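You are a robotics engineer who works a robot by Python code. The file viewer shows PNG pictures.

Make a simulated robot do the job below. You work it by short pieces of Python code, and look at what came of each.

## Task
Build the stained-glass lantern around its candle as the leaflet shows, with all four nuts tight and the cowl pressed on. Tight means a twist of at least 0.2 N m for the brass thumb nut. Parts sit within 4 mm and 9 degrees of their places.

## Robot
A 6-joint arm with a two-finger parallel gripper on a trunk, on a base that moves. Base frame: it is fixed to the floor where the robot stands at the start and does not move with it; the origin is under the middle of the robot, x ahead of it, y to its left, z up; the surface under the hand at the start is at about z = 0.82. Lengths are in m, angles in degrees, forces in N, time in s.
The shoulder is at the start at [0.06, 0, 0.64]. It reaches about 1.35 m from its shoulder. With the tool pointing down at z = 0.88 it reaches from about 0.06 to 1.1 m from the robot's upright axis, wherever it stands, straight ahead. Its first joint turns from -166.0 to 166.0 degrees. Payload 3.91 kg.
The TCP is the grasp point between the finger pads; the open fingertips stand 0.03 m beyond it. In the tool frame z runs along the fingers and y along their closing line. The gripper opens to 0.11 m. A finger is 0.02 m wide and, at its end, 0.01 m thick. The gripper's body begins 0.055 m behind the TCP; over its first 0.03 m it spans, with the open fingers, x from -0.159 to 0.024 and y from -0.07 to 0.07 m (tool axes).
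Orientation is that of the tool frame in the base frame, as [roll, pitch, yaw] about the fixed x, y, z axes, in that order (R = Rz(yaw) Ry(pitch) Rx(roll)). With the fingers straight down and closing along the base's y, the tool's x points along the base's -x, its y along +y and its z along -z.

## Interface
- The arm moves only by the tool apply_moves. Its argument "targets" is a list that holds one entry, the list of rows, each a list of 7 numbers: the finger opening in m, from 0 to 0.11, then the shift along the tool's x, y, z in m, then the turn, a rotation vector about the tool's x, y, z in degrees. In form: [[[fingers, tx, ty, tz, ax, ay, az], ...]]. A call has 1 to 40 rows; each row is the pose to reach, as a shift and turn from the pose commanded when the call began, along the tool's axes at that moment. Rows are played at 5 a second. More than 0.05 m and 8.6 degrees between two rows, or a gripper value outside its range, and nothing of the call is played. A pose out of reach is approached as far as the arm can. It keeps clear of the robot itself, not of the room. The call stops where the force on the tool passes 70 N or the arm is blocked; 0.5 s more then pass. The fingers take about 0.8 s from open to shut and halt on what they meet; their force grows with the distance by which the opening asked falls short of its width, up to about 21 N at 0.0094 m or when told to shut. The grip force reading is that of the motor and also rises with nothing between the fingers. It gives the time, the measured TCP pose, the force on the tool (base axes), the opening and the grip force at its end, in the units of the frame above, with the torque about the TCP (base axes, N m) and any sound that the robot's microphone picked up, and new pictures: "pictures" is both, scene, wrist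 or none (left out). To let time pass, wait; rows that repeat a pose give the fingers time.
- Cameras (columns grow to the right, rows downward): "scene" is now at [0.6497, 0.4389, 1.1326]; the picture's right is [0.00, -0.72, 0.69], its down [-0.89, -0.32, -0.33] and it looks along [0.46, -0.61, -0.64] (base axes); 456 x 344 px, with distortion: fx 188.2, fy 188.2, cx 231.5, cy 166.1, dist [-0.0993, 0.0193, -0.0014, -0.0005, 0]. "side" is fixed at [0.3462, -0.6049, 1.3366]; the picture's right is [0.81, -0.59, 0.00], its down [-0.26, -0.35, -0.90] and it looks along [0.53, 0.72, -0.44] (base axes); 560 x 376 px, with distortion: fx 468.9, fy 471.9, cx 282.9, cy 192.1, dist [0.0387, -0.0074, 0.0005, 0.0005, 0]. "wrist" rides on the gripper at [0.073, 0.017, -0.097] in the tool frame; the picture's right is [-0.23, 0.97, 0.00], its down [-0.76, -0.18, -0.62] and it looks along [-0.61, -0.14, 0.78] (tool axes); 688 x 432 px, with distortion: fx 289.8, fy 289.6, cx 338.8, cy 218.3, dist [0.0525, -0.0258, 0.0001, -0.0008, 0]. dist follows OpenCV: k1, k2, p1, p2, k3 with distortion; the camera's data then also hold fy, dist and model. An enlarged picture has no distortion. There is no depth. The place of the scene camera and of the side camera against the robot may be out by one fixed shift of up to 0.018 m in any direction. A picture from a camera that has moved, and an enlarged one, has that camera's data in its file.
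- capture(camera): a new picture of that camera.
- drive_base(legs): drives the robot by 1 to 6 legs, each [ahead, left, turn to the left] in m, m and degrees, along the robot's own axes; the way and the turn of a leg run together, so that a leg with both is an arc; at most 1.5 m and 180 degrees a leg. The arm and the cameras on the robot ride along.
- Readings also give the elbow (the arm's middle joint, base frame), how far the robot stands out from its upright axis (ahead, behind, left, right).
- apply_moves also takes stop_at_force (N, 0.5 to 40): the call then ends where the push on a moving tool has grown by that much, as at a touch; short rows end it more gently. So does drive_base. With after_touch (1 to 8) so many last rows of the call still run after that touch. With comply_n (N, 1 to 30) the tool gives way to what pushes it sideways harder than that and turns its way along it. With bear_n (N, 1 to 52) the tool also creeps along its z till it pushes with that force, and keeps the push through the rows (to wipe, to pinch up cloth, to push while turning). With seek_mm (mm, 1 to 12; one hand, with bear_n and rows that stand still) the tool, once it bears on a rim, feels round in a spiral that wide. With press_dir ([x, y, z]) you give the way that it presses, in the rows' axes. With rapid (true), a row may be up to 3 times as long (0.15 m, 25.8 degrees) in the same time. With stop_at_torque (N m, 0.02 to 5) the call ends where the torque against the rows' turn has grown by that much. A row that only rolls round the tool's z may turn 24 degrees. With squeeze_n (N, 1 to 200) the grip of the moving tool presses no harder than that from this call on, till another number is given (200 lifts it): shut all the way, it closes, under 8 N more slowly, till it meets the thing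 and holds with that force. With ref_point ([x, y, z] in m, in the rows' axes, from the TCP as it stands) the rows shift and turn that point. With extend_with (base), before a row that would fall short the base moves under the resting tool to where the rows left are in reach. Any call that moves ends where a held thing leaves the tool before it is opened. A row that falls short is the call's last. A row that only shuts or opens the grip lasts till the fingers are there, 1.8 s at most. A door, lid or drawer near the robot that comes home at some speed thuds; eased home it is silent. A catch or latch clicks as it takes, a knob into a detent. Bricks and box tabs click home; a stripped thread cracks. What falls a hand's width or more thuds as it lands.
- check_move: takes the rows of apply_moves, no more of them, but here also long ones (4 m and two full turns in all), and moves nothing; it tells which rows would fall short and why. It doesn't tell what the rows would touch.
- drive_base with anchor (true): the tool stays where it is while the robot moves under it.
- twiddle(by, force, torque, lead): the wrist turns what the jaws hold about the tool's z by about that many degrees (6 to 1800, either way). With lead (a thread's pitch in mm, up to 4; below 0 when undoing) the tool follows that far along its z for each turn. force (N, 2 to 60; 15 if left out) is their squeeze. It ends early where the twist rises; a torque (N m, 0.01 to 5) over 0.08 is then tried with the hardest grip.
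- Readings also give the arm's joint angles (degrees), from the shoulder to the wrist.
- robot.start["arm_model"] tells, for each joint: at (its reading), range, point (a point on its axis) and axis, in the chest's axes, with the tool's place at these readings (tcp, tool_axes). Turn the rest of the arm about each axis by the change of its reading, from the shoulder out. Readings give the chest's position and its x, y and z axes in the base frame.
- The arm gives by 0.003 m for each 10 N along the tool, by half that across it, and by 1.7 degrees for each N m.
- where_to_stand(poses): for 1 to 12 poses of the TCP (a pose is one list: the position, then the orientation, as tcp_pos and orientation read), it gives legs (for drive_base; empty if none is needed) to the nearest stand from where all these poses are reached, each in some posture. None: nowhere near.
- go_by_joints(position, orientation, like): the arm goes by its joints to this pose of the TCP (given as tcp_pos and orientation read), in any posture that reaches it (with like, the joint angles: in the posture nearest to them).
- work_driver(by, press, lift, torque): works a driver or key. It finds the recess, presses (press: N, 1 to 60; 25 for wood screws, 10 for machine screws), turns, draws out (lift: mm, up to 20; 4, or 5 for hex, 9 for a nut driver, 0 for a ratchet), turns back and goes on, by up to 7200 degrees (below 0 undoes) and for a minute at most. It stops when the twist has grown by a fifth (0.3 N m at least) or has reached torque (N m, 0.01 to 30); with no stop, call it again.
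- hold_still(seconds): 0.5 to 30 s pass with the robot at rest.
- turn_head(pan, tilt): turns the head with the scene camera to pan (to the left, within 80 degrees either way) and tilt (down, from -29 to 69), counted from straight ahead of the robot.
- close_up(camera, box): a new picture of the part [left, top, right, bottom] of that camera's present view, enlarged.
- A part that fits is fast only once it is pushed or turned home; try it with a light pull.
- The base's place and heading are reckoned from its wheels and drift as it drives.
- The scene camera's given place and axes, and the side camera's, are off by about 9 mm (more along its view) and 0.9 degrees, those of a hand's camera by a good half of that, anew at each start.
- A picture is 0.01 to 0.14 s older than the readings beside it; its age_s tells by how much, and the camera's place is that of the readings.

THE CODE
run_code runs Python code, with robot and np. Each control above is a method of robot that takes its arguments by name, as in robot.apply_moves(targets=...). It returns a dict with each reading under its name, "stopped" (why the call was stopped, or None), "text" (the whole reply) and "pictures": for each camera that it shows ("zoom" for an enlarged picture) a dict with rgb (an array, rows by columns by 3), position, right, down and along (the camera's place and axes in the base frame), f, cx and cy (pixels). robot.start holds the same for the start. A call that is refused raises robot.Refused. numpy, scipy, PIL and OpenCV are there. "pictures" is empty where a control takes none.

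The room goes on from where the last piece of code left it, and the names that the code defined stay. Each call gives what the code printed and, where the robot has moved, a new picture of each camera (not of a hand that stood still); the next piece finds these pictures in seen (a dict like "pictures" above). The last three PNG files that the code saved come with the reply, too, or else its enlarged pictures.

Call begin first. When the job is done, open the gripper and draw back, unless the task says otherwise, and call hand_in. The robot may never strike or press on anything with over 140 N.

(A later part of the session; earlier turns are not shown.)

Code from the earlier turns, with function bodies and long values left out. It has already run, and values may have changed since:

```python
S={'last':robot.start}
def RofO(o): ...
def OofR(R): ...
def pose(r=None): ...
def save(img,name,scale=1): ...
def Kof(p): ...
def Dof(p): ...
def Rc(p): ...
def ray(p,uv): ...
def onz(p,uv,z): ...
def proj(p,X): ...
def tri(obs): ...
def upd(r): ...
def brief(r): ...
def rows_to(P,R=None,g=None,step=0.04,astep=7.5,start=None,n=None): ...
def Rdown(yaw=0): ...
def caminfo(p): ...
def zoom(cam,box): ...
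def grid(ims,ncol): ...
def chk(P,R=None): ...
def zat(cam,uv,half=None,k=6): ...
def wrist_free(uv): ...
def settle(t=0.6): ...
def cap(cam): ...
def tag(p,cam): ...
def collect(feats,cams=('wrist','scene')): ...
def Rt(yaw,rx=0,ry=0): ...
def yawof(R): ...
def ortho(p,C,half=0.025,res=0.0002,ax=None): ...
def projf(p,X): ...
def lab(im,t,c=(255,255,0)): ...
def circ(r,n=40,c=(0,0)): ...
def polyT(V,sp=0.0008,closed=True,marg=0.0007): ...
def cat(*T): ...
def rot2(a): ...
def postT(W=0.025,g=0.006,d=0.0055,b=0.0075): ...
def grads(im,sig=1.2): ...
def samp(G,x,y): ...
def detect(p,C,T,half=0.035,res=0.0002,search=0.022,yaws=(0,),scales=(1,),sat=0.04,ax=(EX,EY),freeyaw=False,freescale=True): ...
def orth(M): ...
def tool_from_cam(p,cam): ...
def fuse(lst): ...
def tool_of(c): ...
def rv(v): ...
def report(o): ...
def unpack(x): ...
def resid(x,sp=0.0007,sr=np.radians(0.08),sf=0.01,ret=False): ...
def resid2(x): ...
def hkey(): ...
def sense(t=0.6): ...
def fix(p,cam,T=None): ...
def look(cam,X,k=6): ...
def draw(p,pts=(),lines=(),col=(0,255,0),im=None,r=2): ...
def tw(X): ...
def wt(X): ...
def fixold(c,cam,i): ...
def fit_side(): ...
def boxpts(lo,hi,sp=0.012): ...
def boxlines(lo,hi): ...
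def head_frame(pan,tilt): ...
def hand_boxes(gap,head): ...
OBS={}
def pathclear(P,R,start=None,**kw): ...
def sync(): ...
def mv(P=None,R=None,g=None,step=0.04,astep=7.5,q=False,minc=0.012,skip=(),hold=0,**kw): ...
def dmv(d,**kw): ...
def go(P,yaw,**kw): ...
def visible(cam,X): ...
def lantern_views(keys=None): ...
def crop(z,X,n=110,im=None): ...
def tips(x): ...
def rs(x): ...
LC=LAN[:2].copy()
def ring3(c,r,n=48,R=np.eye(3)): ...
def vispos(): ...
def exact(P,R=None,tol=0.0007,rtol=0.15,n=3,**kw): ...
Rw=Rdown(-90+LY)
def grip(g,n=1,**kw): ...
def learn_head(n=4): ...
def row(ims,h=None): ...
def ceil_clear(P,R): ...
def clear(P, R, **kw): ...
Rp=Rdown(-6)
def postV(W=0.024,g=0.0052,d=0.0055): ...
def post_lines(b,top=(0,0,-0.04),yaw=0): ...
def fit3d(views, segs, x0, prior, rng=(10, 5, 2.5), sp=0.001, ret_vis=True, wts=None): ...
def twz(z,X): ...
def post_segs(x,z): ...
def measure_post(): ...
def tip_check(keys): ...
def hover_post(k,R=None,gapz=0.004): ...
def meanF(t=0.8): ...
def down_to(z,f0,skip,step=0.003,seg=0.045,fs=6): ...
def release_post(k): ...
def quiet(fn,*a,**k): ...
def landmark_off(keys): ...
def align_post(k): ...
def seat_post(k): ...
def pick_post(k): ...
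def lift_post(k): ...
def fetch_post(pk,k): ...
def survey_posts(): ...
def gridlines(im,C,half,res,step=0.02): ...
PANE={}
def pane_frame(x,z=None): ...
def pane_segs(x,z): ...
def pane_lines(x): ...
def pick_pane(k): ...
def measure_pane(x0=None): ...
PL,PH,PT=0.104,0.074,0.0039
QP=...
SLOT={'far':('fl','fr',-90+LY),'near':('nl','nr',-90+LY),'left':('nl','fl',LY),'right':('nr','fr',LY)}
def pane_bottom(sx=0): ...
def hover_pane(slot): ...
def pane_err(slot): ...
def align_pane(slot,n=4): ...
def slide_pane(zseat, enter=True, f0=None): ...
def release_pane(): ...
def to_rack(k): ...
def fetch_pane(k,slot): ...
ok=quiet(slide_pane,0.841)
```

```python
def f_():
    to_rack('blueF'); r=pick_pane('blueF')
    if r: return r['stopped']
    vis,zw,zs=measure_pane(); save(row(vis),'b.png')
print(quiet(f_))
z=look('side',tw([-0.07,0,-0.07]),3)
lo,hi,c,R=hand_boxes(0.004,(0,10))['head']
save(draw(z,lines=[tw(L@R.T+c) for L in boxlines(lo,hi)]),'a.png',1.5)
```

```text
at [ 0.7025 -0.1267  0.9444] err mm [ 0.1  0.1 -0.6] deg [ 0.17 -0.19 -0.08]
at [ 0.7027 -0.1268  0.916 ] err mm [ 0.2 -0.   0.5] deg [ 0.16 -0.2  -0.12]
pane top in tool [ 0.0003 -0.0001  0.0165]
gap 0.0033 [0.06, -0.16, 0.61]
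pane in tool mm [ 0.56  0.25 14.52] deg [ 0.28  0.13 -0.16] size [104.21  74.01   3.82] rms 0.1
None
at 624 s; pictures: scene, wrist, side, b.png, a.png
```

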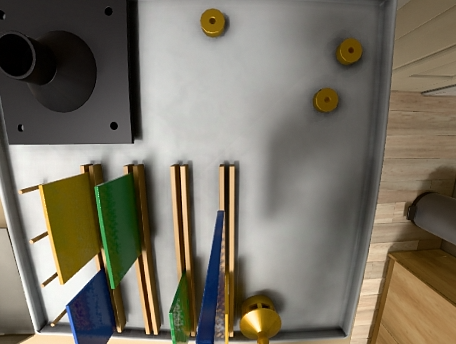

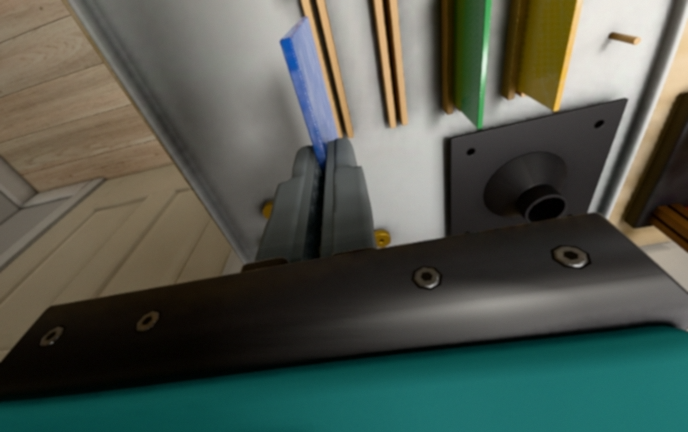

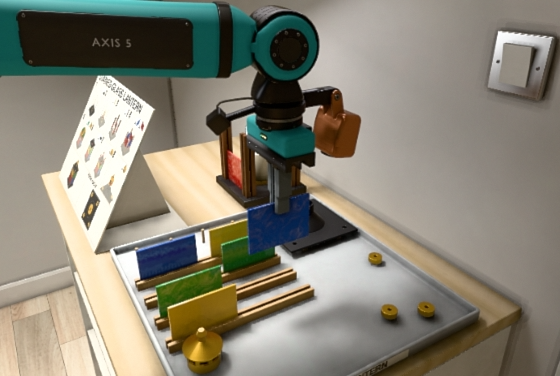

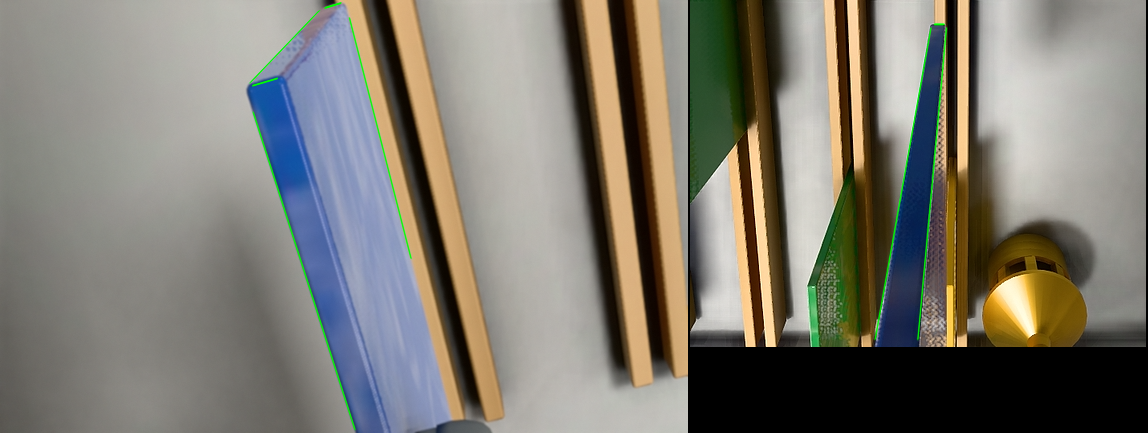

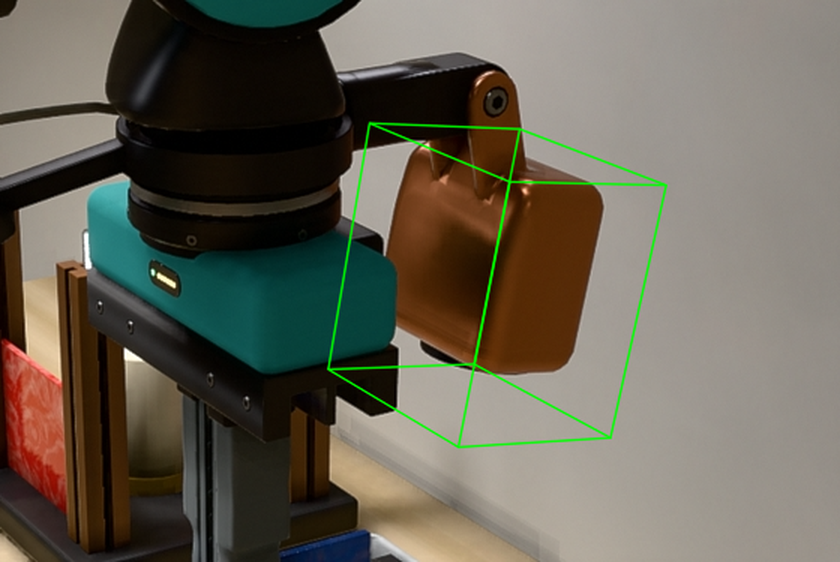

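```python
st=quiet(hover_pane,'left'); print(st)
if not st: quiet(align_pane,'left')
```

```text
at [0.9385 0.3244 1.1124] err mm [-0.4 -1.2  0.4] deg [ 0.16 -0.45 -0.32]
None
  nl wrist seen-known [-0.94 -0.37] score 0.14 corner needs (tool mm) [2.26 0.07 4.1 ]
  fl scene seen-known [-0.95 -0.15] score 0.33 corner needs (tool mm) [2.39 0.75 4.6 ]
  nl wrist seen-known [0.33 0.08] score 0.13 corner needs (tool mm) [-0.36  0.52  2.85]
  fl scene seen-known [0.04 0.23] score 0.33 corner needs (tool mm) [0.05 0.16 3.2 ]
  nl wrist seen-known [-0.38  0.16] score 0.13 corner needs (tool mm) [0.37 0.3  3.05]
  fl scene seen-known [0.03 0.27] score 0.34 corner needs (tool mm) [ 0.07 -0.01  3.4 ]
at 636 s; pictures: scene, wrist, side, a.png
```

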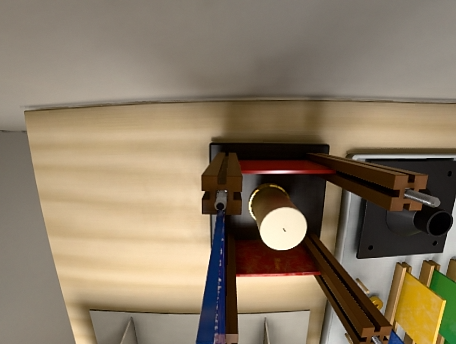

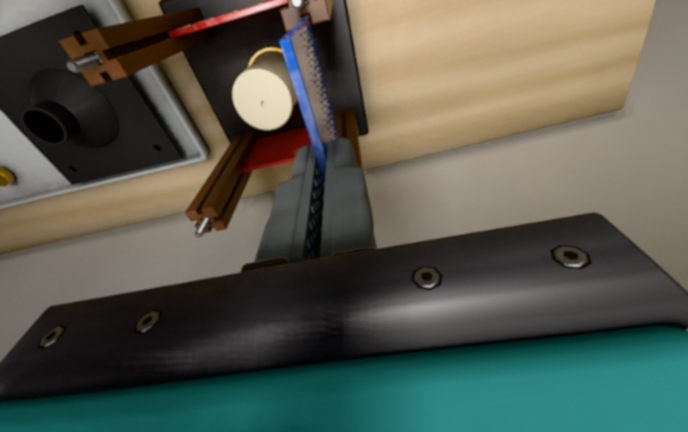

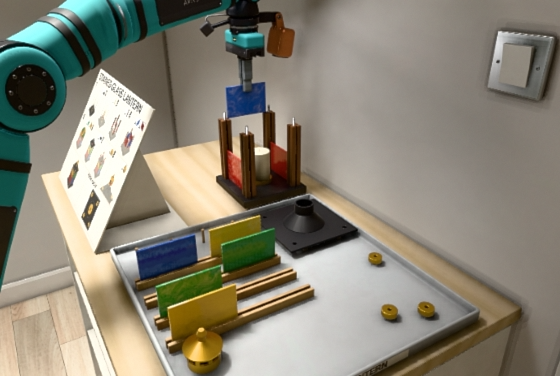

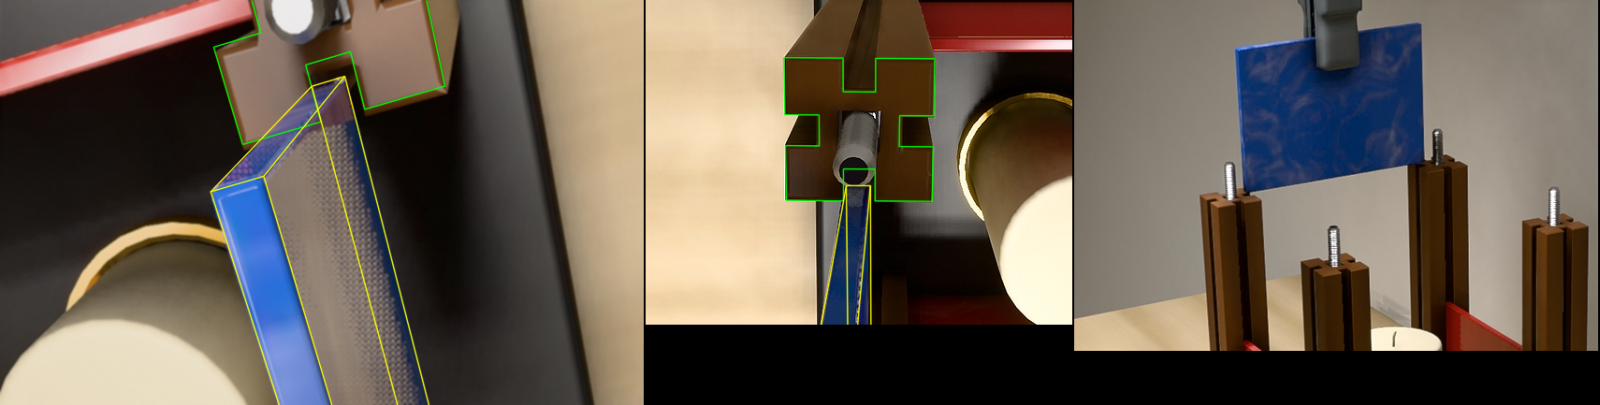

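```python
S['pan'],S['tilt']=79,10
ok=quiet(slide_pane,0.841); print(ok)
if ok:
    st=quiet(release_pane); print(st)
    if not st: print(quiet(fetch_pane,'blueN','right'))
```

```text
entered to 0.9828 f [ 0.1  -0.24 -0.34]
edge z 0.9601 f [-0.03 -0.04  0.22] 
clock:647.9 | tcp_pos:[0.9368, 0.3259, 1.0308] | orientation:[179.9, 0.4, 173.5] | wrist_force:[0.1, -0.4, -0.4] | moment:[-0.01, -0.05, 0.01] | finger_gap:0.0033 | grasp_force:20.7 | stopped: stopped in row 9: the force on the tool changed by as much as was asked; the commanded pose now lies on the row's line, as far along as the tool got
   > stopped in row 9: the force on the tool changed by as much as was asked; the commanded pose now lies on the row's line, as far along as the tool got
edge z 0.9425 f [ 2.77 -0.17 -0.09] stop
edge z 0.9189 f [ 0.41 -0.23 -0.31] 
edge z 0.8954 f [ 0.31 -0.27 -0.01] 
clock:657.9 | tcp_pos:[0.9374, 0.3263, 0.9683] | orientation:[179.9, 0.4, 173.4] | wrist_force:[1.0, -0.7, -1.1] | moment:[-0.02, -0.04, -0.01] | finger_gap:0.0033 | grasp_force:21.2 | stopped: stopped in row 8: the force on the tool changed by as much as was asked; the commanded pose now lies on the row's line, as far along as the tool got
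   > stopped in row 8: the force on the tool changed by as much as was asked; the commanded pose now lies on the row's line, as far along as the tool got
edge z 0.8799 f [ 1.   -0.16 -0.61] stop
edge z 0.8559 f [ 0.81 -0.37  0.1 ] 
edge z 0.8438 f [ 0.25 -0.21 -0.17] 
clock:667.4 | tcp_pos:[0.9385, 0.3253, 0.9305] | orientation:[179.9, 0.3, 173.4] | wrist_force:[1.1, -0.2, 0.3] | moment:[0.03, 0.04, 0.0] | finger_gap:0.0033 | grasp_force:20.8 | stopped: stopped in row 7: the force on the tool changed by as much as was asked; the commanded pose now lies on the row's line, as far along as the tool got
   > stopped in row 7: the force on the tool changed by as much as was asked; the commanded pose now lies on the row's line, as far along as the tool got
edge z 0.8421 f [ 1.56 -0.02 -0.31] stop
True
None
at [0.5909 0.0501 0.9462] err mm [-0.1 -0.6  1.2] deg [-0.25 -0.01 -0.12]
at [0.5911 0.0493 0.915 ] err mm [ 0.1 -1.4 -0.5] deg [ 0.31 -0.02 -0.15]
pane top in tool [0.0003 0.0013 0.0155]
gap 0.0033 [0.01, -0.02, 0.15]
pane in tool mm [-0.06 -0.   14.78] deg [-0.1   0.69  0.04] size [103.64  73.55   3.66] rms 0.09
at [0.925  0.2051 1.1127] err mm [ 0.1 -0.7  0.7] deg [ 0.14  0.02 -0.19]
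  nr wrist seen-known [-0.83 -0.93] score 0.17 corner needs (tool mm) [0.24 0.78 5.46]
  fr scene seen-known [-0.59 -1.08] score 0.36 corner needs (tool mm) [-0.61  1.1   4.16]
  nr wrist seen-known [-0.34 -0.38] score 0.17 corner needs (tool mm) [ 1.28 -0.07  6.06]
  fr scene seen-known [-0.17 -0.56] score 0.36 corner needs (tool mm) [0.49 0.24 4.81]
  nr wrist seen-known [-0.15 -0.39] score 0.17 corner needs (tool mm) [1.21 0.79 5.81]
  fr scene seen-known [ 0.06 -0.77] score 0.36 corner needs (tool mm) [0.36 0.13 4.45]
  nr wrist seen-known [-0.27 -0.05] score 0.17 corner needs (tool mm) [ 1.2  -1.05  5.62]
  fr scene seen-known [-0.07 -0.2 ] score 0.35 corner needs (tool mm) [ 0.39 -0.75  4.19]
None
at 706 s; pictures: scene, wrist, side, b.png, a.png
```

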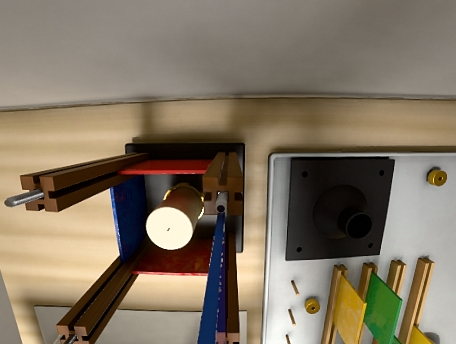

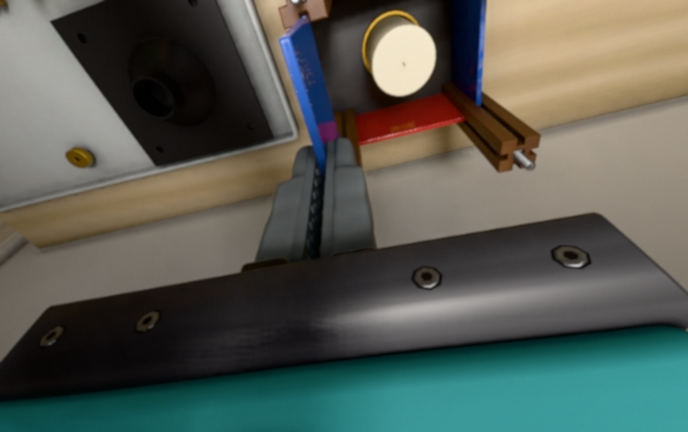

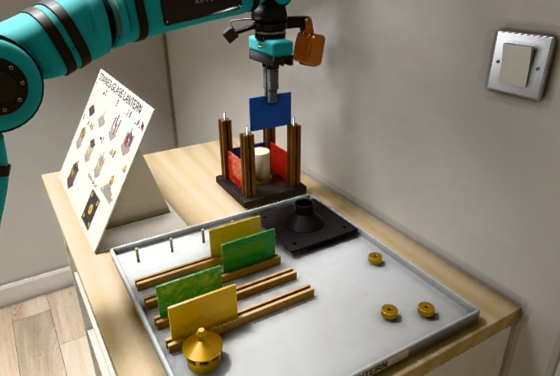

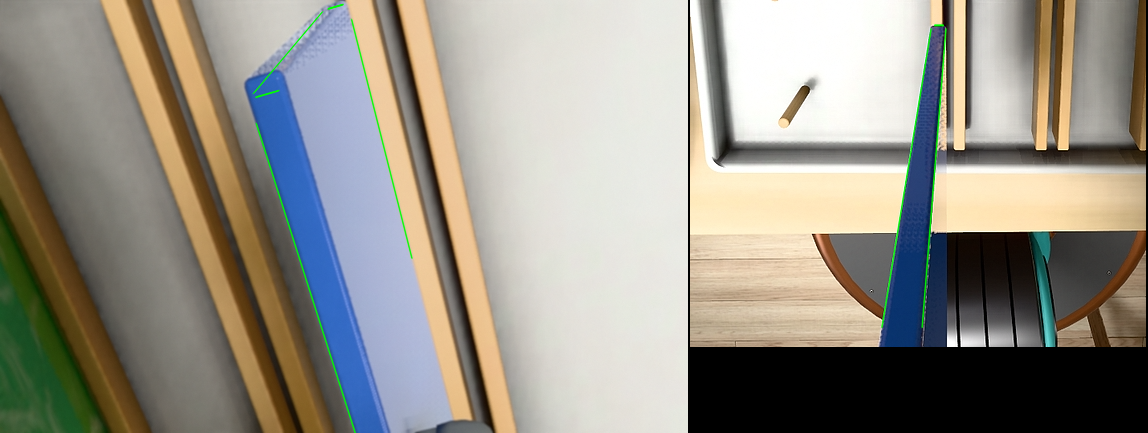

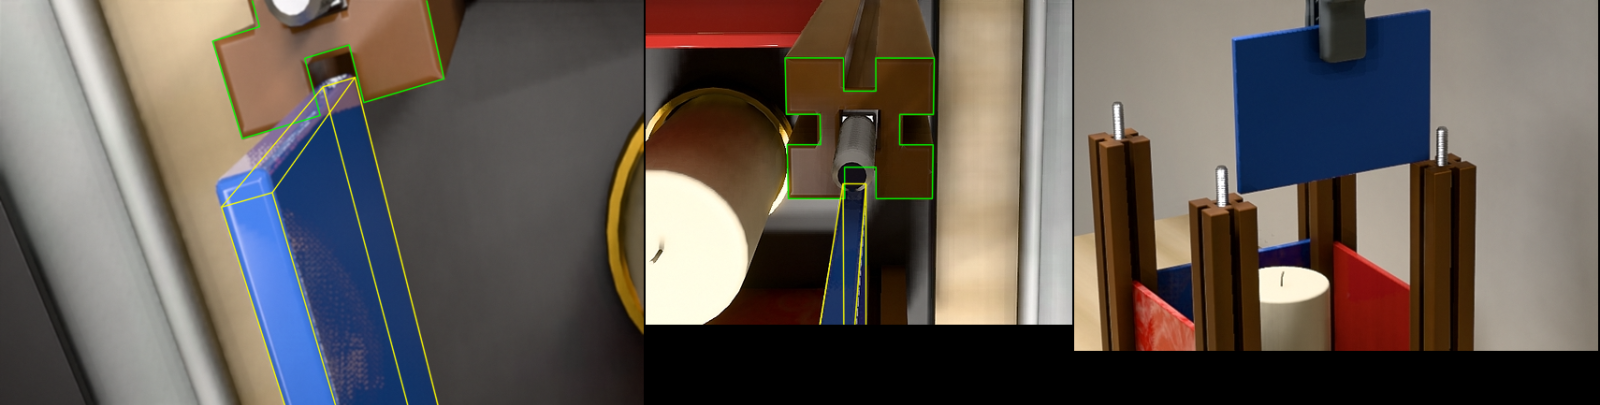

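```python
def measure_pane(x0=None):
    sense(); 
    zw=look('wrist',tw([0.035,0,0.04]),3.5); zs=look('scene',tw([-0.052,0,0.04]),2.6)
    best=None
    gx,gy=grads(zw['rgb'],1.0)
    for dx in(-0.0012,0,0.0012):
        x0=[S['pane0'][0]+dx,0,S['pane0'][2]-0.0005,0,0,0,PL,PH,0.0038]
        x,e,vis=fit3d([zw,zs],pane_segs,x0,[0.002,0.001,0.002,0.01,0.01,0.005,0.0002,0.0002,0.0003],rng=(8,4,2.5))
        sc_=0
        for A,B in pane_segs(x,zw):
            u=projf(zw,A+(B-A)*np.linspace(0.05,0.95,10)[:,None]); t=u[-1]-u[0]; t/=np.linalg.norm(t)
            sc_+=np.log1p(np.linalg.norm(samp(gx,u[:,0],u[:,1])*t[1]-samp(gy,u[:,0],u[:,1])*t[0],axis=-1)/0.02).mean()
        if best is None or sc_>best[0]: best=(sc_,x,e,vis)
    _,x,e,vis=best
    print('pane in tool mm',(x[:3]*1000).round(2),'deg',np.degrees(x[3:6]).round(2),'size',(x[6:]*1000).round(2),'rms',round(e,2)); S['px']=x
    return vis,zw,zs
vis,zw,zs=measure_pane(); save(row(vis),'b.png')
def align_pane(slot,n=6):
    for i in range(n):
        E,vis=pane_err(slot); dx=E[:,0].mean(); dy=E[:,1].mean(); dr=(E[0,1]-E[1,1])/0.104
        good=abs(dx)<0.0007 and np.abs(E[:,1]).max()<0.00042
        if good or i==n-1: break
        g=1 if i==0 else 0.7
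        P,R=S['C']; mv(P+R@np.array([dx,dy,0])*g,R@rv([0,0,dr*g if abs(dr)>0.004 else 0]),minc=None,q=True)
    save(row(vis+[look('side',tw(pane_bottom()),5)['rgb']]),'a.png'); S['aligned']=good; print('aligned',good)
quiet(align_pane,'right')
```

```text
pane in tool mm [ 1.23  0.11 14.58] deg [ 0.14 -0.14  0.01] size [103.92  73.81   3.98] rms 0.11
  nr wrist seen-known [-0.18  0.39] score 0.15 corner needs (tool mm) [ 0.8  -0.35  4.76]
  fr scene seen-known [-0.06 -0.22] score 0.37 corner needs (tool mm) [ 0.29 -0.58  4.84]
  nr wrist seen-known [-0.21 -0.07] score 0.17 corner needs (tool mm) [-0.19 -0.63  5.02]
  fr scene seen-known [-0.01 -0.33] score 0.36 corner needs (tool mm) [-0.73 -0.42  5.08]
  nr wrist seen-known [-0.05 -0.15] score 0.17 corner needs (tool mm) [-0.15  0.55  4.57]
  fr scene seen-known [ 0.1  -0.31] score 0.36 corner needs (tool mm) [-0.64  0.78  4.61]
  nr wrist seen-known [-0.54  0.21] score 0.16 corner needs (tool mm) [ 0.43 -0.31  4.38]
  fr scene seen-known [-0.46  0.1 ] score 0.36 corner needs (tool mm) [ 0.03 -0.01  4.45]
aligned True
at 710 s; pictures: scene, wrist, side, b.png, a.png
```

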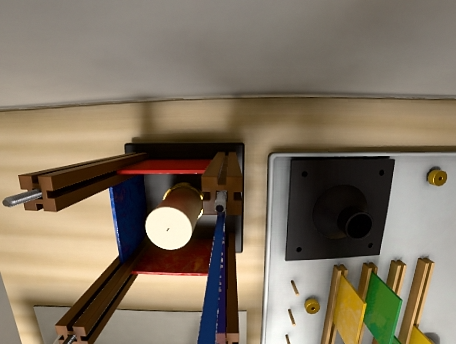

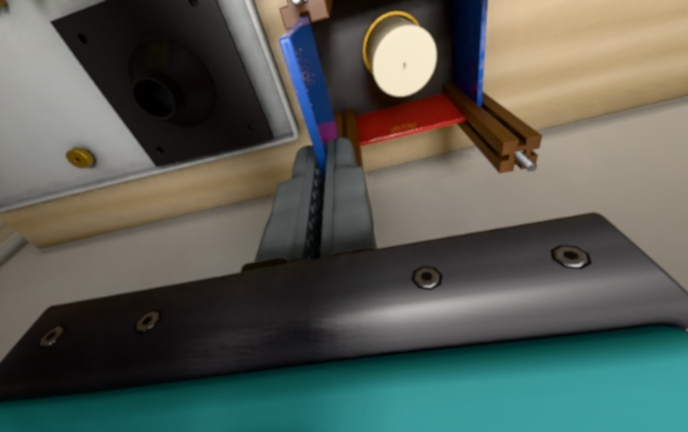

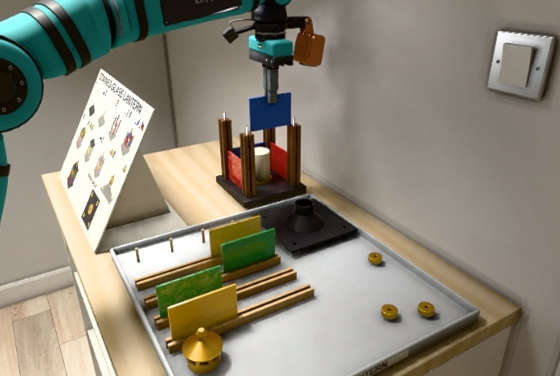

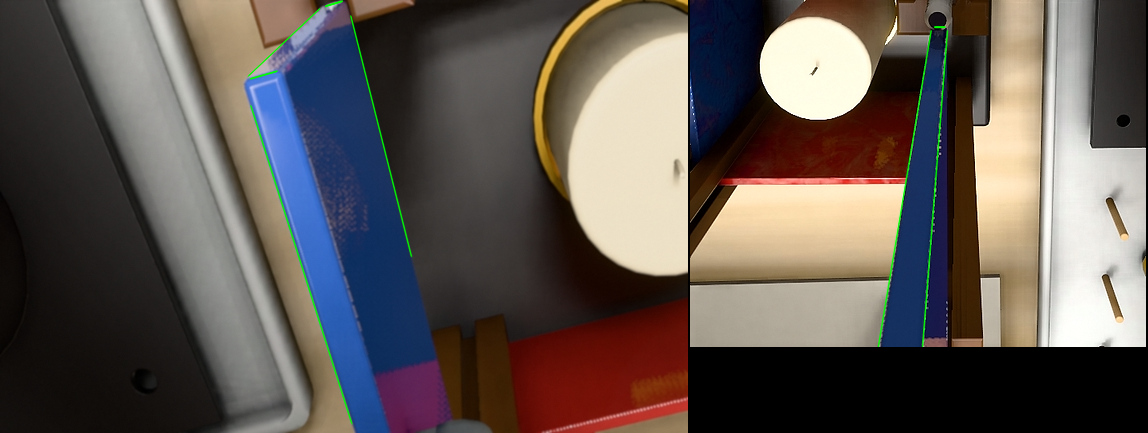

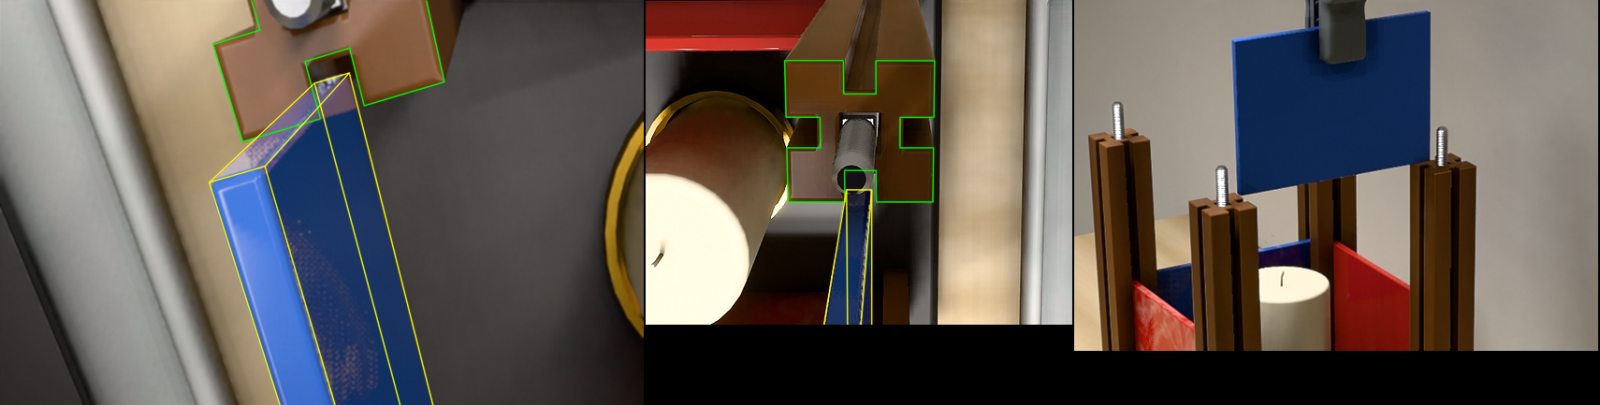

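```python
S['pan'],S['tilt']=-79,10; S['nst']=0
ok=quiet(slide_pane,0.841); print(ok)
if ok:
    st=quiet(release_pane); print(st)
    sense(); save(row([look('side',np.r_[LC,0.92],4)['rgb'],look('wrist',np.r_[LC,0.91],2)['rgb']]),'c.png')
    if not st: print(quiet(fetch_pane,'yellowF','far'))
```

```text
entered to 0.9844 f [0.21 0.04 0.07]
edge z 0.9607 f [ 0.03 -0.2  -0.07] 
edge z 0.9367 f [ 0.34  0.15 -0.2 ] 
edge z 0.9132 f [0.   0.13 0.55] 
edge z 0.8881 f [0.06 0.04 0.12] 
edge z 0.8641 f [0.22 0.13 0.25] 
edge z 0.8457 f [-0.03 -0.53 -0.09] 
clock:737.8 | tcp_pos:[0.9249, 0.206, 0.9311] | orientation:[-180.0, -0.1, 173.1] | wrist_force:[-0.4, -0.4, -0.4] | moment:[0.01, -0.01, 0.01] | finger_gap:0.0033 | grasp_force:21.1 | stopped: stopped in row 11: the force on the tool changed by as much as was asked; the commanded pose now lies on the row's line, as far along as the tool got
   > stopped in row 11: the force on the tool changed by as much as was asked; the commanded pose now lies on the row's line, as far along as the tool got
edge z 0.843 f [ 0.07  0.1  -0.01] stop
True
None
at [0.7193 0.0366 0.9445] err mm [-0.2  0.2 -0.5] deg [ 0.05 -0.1   0.37]
at [0.7188 0.0377 0.9158] err mm [-0.7  1.3  0.3] deg [ 0.07 -0.01 -0.16]
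pane top in tool [-0.0008 -0.0012  0.0163]
gap 0.0029 [-0.12, -0.54, -0.24]
pane in tool mm [-1.06  0.12 15.25] deg [ 0.24 -0.08 -0.06] size [104.12  74.07   3.78] rms 0.09
at [0.9905 0.2609 1.1135] err mm [-0.6  0.9  1.5] deg [-0.08  0.11 -0.03]
  fl wrist seen-known [-0.77 -0.47] score 0.17 corner needs (tool mm) [-0.8   0.62  4.28]
  fr scene seen-known [-0.29 -0.15] score 0.34 corner needs (tool mm) [-0.72  1.25  4.62]
  fl wrist seen-known [-0.41 -0.26] score 0.16 corner needs (tool mm) [-0.92 -0.55  4.92]
  fr scene seen-known [-0.24  0.27] score 0.35 corner needs (tool mm) [-0.67 -1.11  5.4 ]
  fl wrist seen-known [-0.56  0.1 ] score 0.17 corner needs (tool mm) [ 0.02 -0.91  4.54]
  fr scene seen-known [-0.37  0.41] score 0.34 corner needs (tool mm) [ 0.05 -0.5   5.12]
  fl wrist seen-known [-0.54  0.1 ] score 0.16 corner needs (tool mm) [ 0.02 -0.92  4.54]
  fr scene seen-known [-0.36  0.41] score 0.34 corner needs (tool mm) [ 0.05 -0.51  5.12]
  fl wrist seen-known [-0.24 -0.83] score 0.16 corner needs (tool mm) [-0.18  0.03  4.98]
  fr scene seen-known [ 0.08 -0.52] score 0.34 corner needs (tool mm) [-0.13  0.57  5.46]
  fl wrist seen-known [-0.64 -0.56] score 0.16 corner needs (tool mm) [-0.38  0.45  5.66]
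  fr scene seen-known [-0.21  0.02] score 0.34 corner needs (tool mm) [-0.05  0.15  6.32]
aligned False
None
at 779 s; pictures: scene, wrist, side, c.png, b.png, a.png
```

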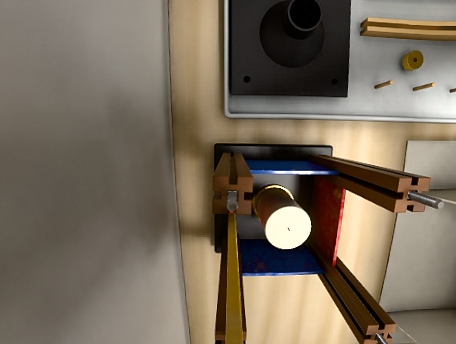

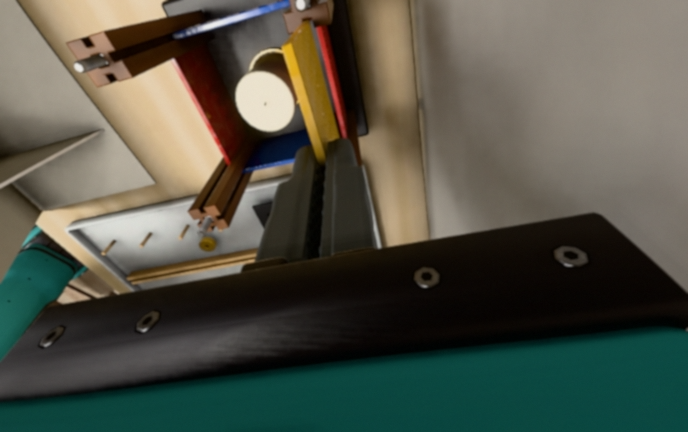

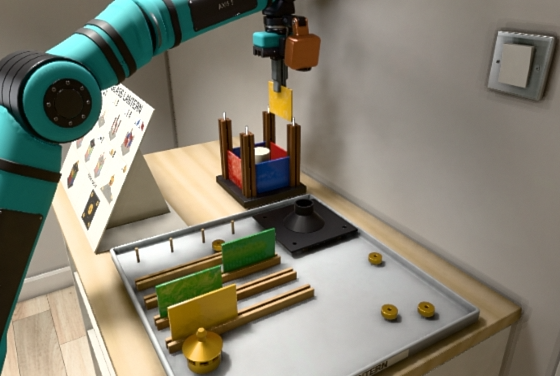

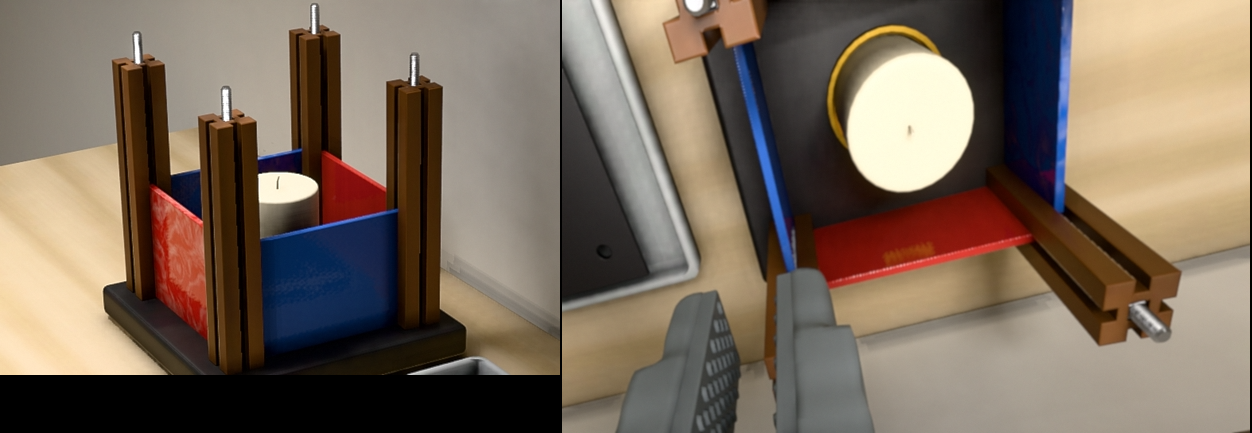

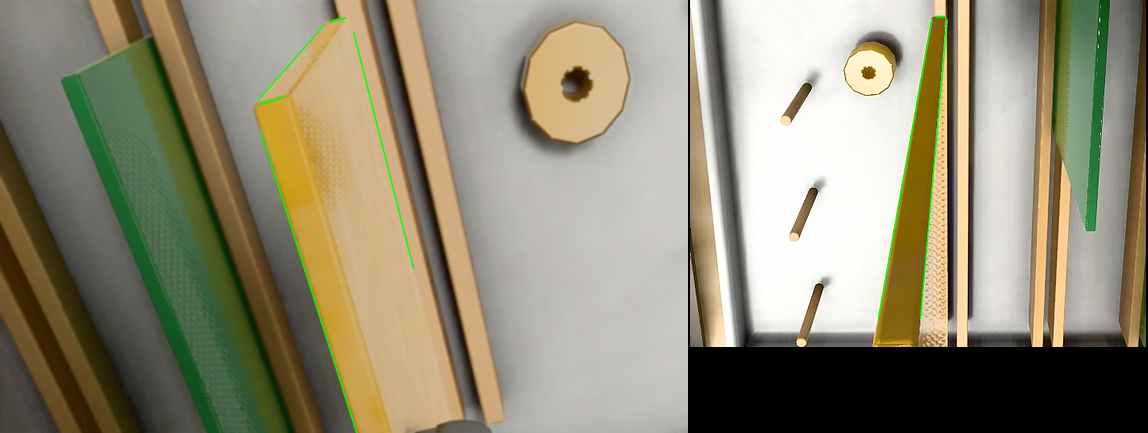

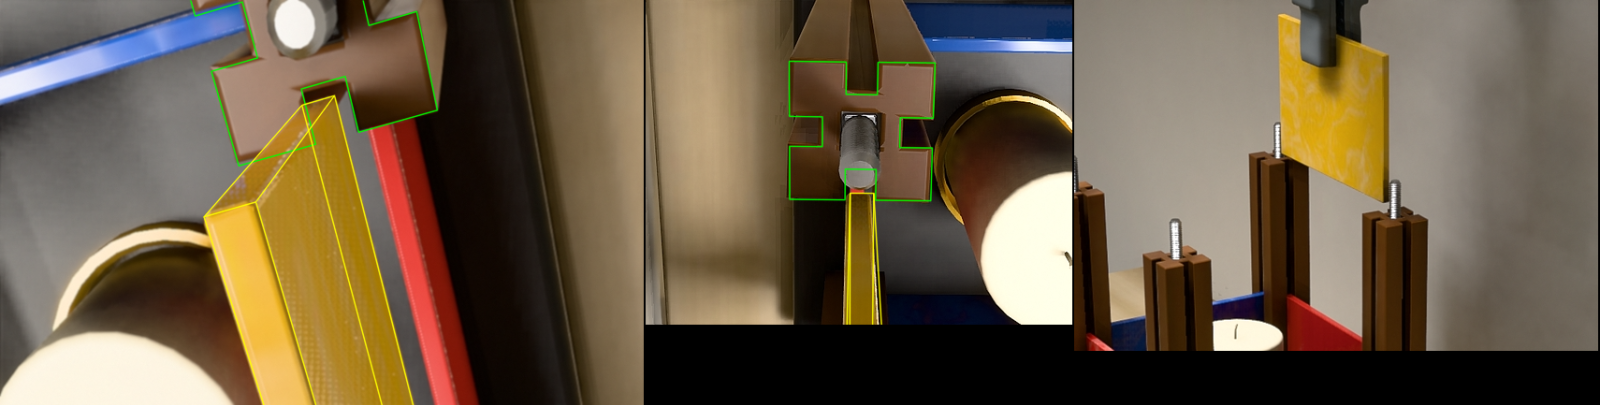

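```python
def slide_upper(slot):
    S['pan'],S['tilt']={'far':(-79,-28),'near':(-79,-28),'left':(79,10),'right':(-79,10)}[slot]; S['nst']=0
    f0=meanF(1.0); hb=pane_bottom()[2]; S['held']=None
    r=dmv([0,0,-0.013],step=0.001,minc=None,stop_at_force=3,q=True); f=meanF()-f0; print('entered to',round(S['last']['tcp_pos'][2]-hb,4),'f',f.round(2))
    if r['stopped']: return False
    if np.hypot(*f[:2])>0.6: dmv(np.r_[np.clip(f[:2]*0.0003,-0.0006,0.0006),0],minc=None,q=True)
    upd(robot.turn_head(pan=S['pan'],tilt=S['tilt']))
    if not slide_pane(0.9155,enter=False,f0=f0): return False
    return not release_pane()
ok=quiet(slide_upper,'far'); print(ok)
if ok: print(quiet(fetch_pane,'yellowN','near'))
```

```text
entered to 0.9822 f [ 0.07  0.35 -0.29]
edge z 0.9584 f [-0.2   0.45 -0.03] 
edge z 0.9347 f [-0.01  0.24  0.07] 
edge z 0.9208 f [-0.05  0.27  0.25] 
clock:796.3 | tcp_pos:[0.9909, 0.2609, 1.0053] | orientation:[179.7, 0.1, 83.7] | wrist_force:[0.5, 0.1, -0.9] | moment:[-0.01, -0.01, -0.02] | finger_gap:0.0029 | grasp_force:20.3 | stopped: stopped in row 10: the force on the tool changed by as much as was asked; the commanded pose now lies on the row's line, as far along as the tool got
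   > stopped in row 10: the force on the tool changed by as much as was asked; the commanded pose now lies on the row's line, as far along as the tool got
edge z 0.916 f [-0.24 -0.04  0.06] stop
True
at [ 0.5737 -0.1129  0.9444] err mm [ 0.1 -0.2 -0.6] deg [-0.17  0.22 -0.09]
Traceback (most recent call last):
  File "code47", line 6, in quiet
    with contextlib.redirect_stdout(b): r=fn(*a,**k)
                                          ~~^^^^^^^^
  File "code58", line 13, in fetch_pane
    r=pick_pane(k)
  File "code55", line 25, in pick_pane
    r=mv([X[0],X[1],zt],Rp,skip=(k,),minc=0.006,stop_at_force=4,q=True)
  File "code24", line 41, in mv
    if c[0]<minc: raise RuntimeError(f'too close {c}')
                  ^^^^^^^^^^^^^^^^^^^^^^^^^^^^^^^^^^^^
RuntimeError: too close (-0.002, 'cowl', 'f2')
at 814 s; pictures: scene, wrist, side
```

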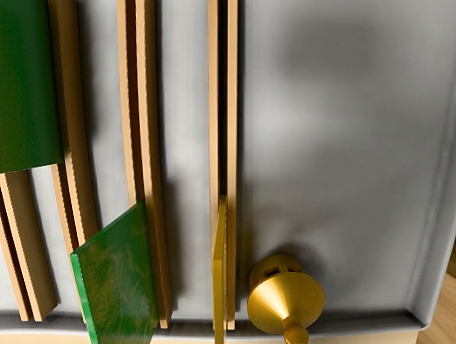

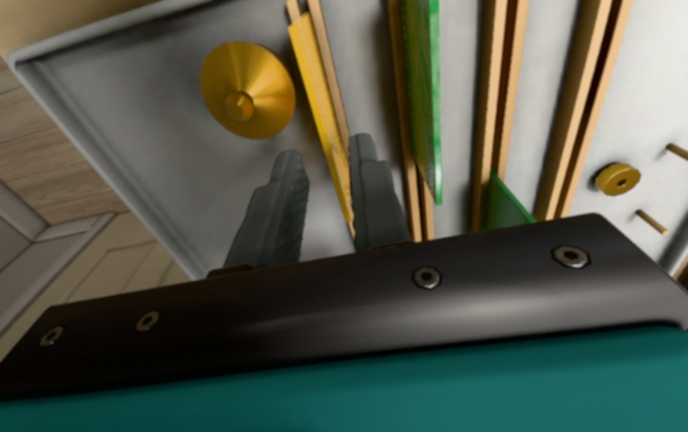

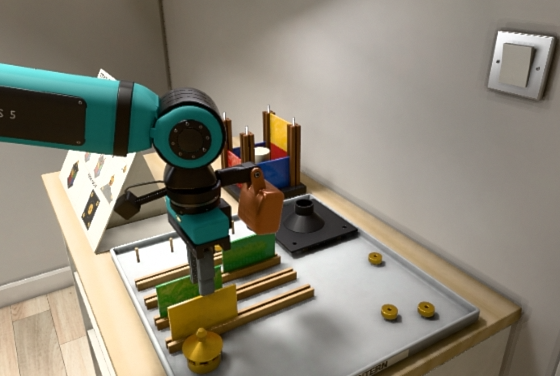

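```python
sense()
CW=np.array([0.54,-0.155,0.86])
c1=look('wrist',CW+[0,0,0.005],3.2); c2=look('scene',CW,2.5); c3=look('side',CW,6)
save(row([c1['rgb'],c2['rgb'],c3['rgb']]),'a.png'); print(c1['rgb'].shape,c2['rgb'].shape,c3['rgb'].shape)
save(c3['rgb'],'b.png',2)
```

```text
(433, 688, 3) (347, 456, 3) (375, 560, 3)
at 815 s; pictures: scene, wrist, side, a.png, b.png
```

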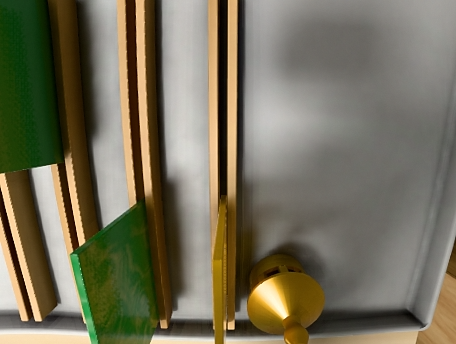

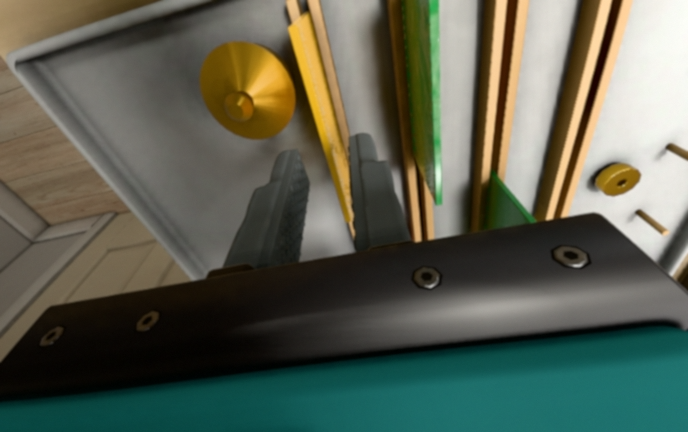

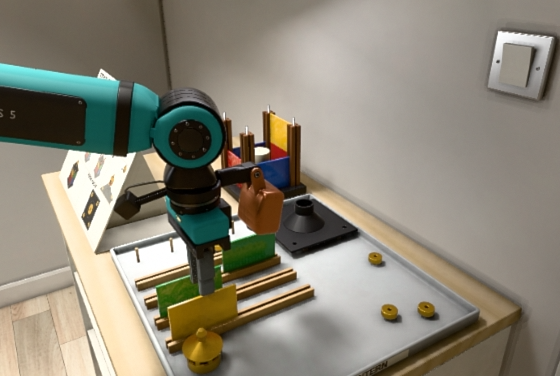

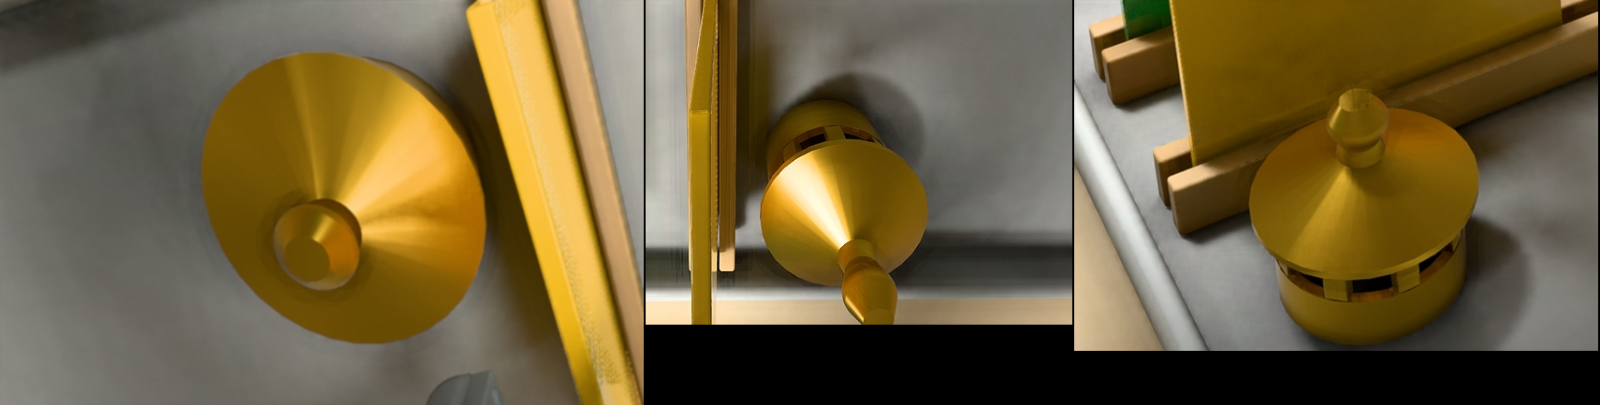

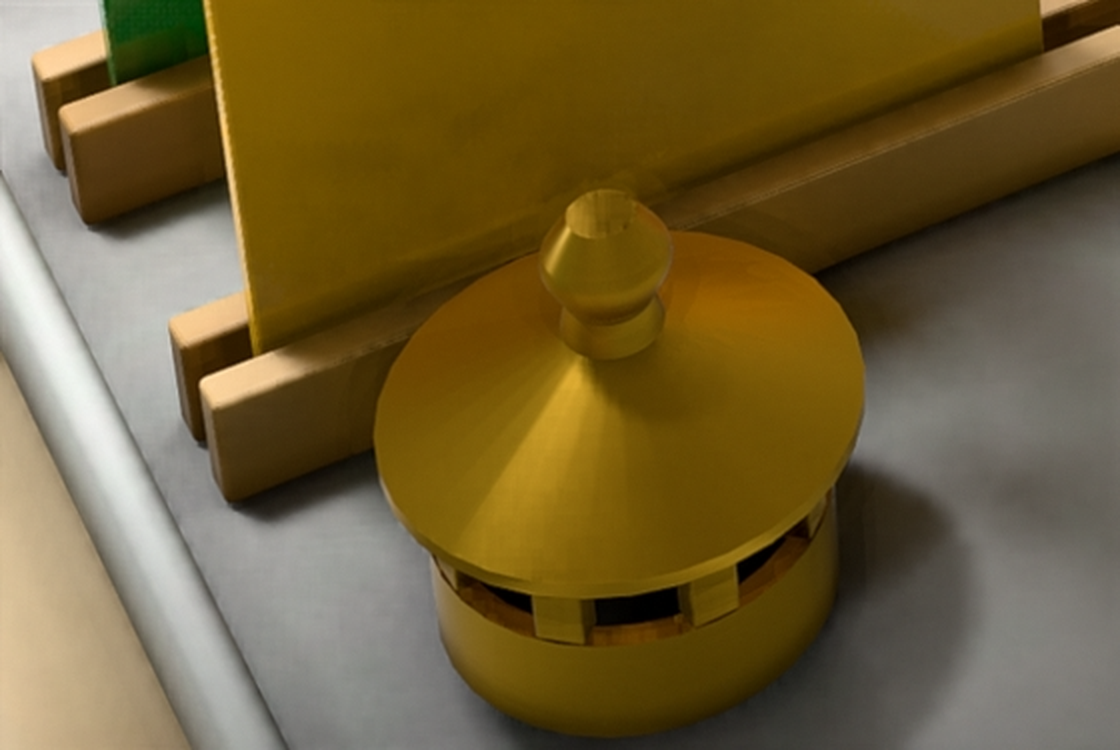

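```python
k=1600/1710
KN,e=tri([(c1,np.array([307,259])/k),(c3,(301,106))]); print('knob top',KN,e)
def circ_segs(c,r,n=24,a0=0,a1=360):
    a=np.radians(np.linspace(a0,a1,n+1)); Pn=np.array(c)+np.c_[r*np.cos(a),r*np.sin(a),0*a]; return list(zip(Pn[:-1],Pn[1:]))
RC,e=tri([(c1,np.array([344,197])/k),(c2,np.array([844/k-690,212/k])),(c3,(310,205))]); print('rim',RC,e)
x,e,vis=fit3d([c1,c2,c3],lambda x,z:circ_segs(x[:3],x[3]),list(RC)+[0.026],[0.003]*4,rng=(12,6,3)); print(x,e)
COWL=x.copy()
vis=[draw(z,lines=[ring3(np.r_[x[:2],0.8257],0.022),ring3(np.r_[x[:2],0.8445],0.022)],col=(255,0,0),im=v) for z,v in zip((c1,c2,c3),vis)]
save(row(vis),'c.png')
OBS['cowl']=(x[0],x[1],0.027,x[2]+0.012); OBS['cowlk']=(x[0],x[1],0.008,KN[2])
print(clear(np.r_[PANE['yellowN'][:2],0.9155],Rp,skip=('yellowN',))[:3])
def f_(k,slot):
    r=pick_pane(k)
    if r: return r['stopped']
    vis,zw,zs=measure_pane(); save(row(vis),'b.png')
    st=hover_pane(slot)
    if st: return st
    align_pane(slot)
print(quiet(f_,'yellowN','near'))
```

```text
knob top [ 0.5458 -0.1561  0.8815] [array([1.2, 4.4]), array([-2.8,  1.6])]
rim [ 0.5447 -0.1558  0.8512] [array([ 3.8, 10.6]), array([-0.2,  1.9]), array([-5.6,  5.2])]
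[ 0.5454 -0.1558  0.8526  0.0282] 0.364792215285944
[(0.021, 'cowl', 'f2'), (0.021, 'cowlk', 'f2'), (0.026, 'greenN', 'f1b')]
at [ 0.5733 -0.1137  0.9451] err mm [-0.3 -1.1  0.1] deg [ 0.3  -0.2  -0.07]
at [ 0.5734 -0.1124  0.9142] err mm [-0.3  0.3 -1.3] deg [-0.17  0.44 -0.06]
pane top in tool [-0.0004 -0.0002  0.0147]
gap 0.0033 [0.11, 0.06, 0.67]
pane in tool mm [ 1.02  0.2  14.58] deg [ 0.03 -0.4  -0.16] size [104.09  74.06   3.86] rms 0.09
at [0.8714 0.2719 1.1116] err mm [ 0.2 -0.5 -0.4] deg [ 0.12 -0.05 -0.08]
  nl wrist seen-known [-0.83 -0.7 ] score 0.16 corner needs (tool mm) [-0.35 -1.31  3.  ]
  nr scene seen-known [ 0.5  -0.14] score 0.4 corner needs (tool mm) [ 0.11 -0.2   3.54]
  nl wrist seen-known [-0.73  0.64] score 0.16 corner needs (tool mm) [0.16 0.61 2.47]
  nr scene seen-known [0.63 0.97] score 0.39 corner needs (tool mm) [0.38 0.27 3.12]
  nl wrist seen-known [-0.75  0.63] score 0.16 corner needs (tool mm) [0.17 0.59 2.51]
  nr scene seen-known [0.63 0.96] score 0.4 corner needs (tool mm) [0.4  0.26 3.15]
  nl wrist seen-known [-0.22  0.13] score 0.17 corner needs (tool mm) [ 0.08 -0.39  1.58]
  nr scene seen-known [0.67 0.46] score 0.38 corner needs (tool mm) [ 0.25 -1.16  2.26]
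  nl wrist seen-known [-0.07 -0.25] score 0.16 corner needs (tool mm) [0.   0.17 2.19]
  nr scene seen-known [0.89 0.34] score 0.38 corner needs (tool mm) [0.46 0.32 3.05]
aligned True
None
at 843 s; pictures: scene, wrist, side, c.png, b.png, a.png
```

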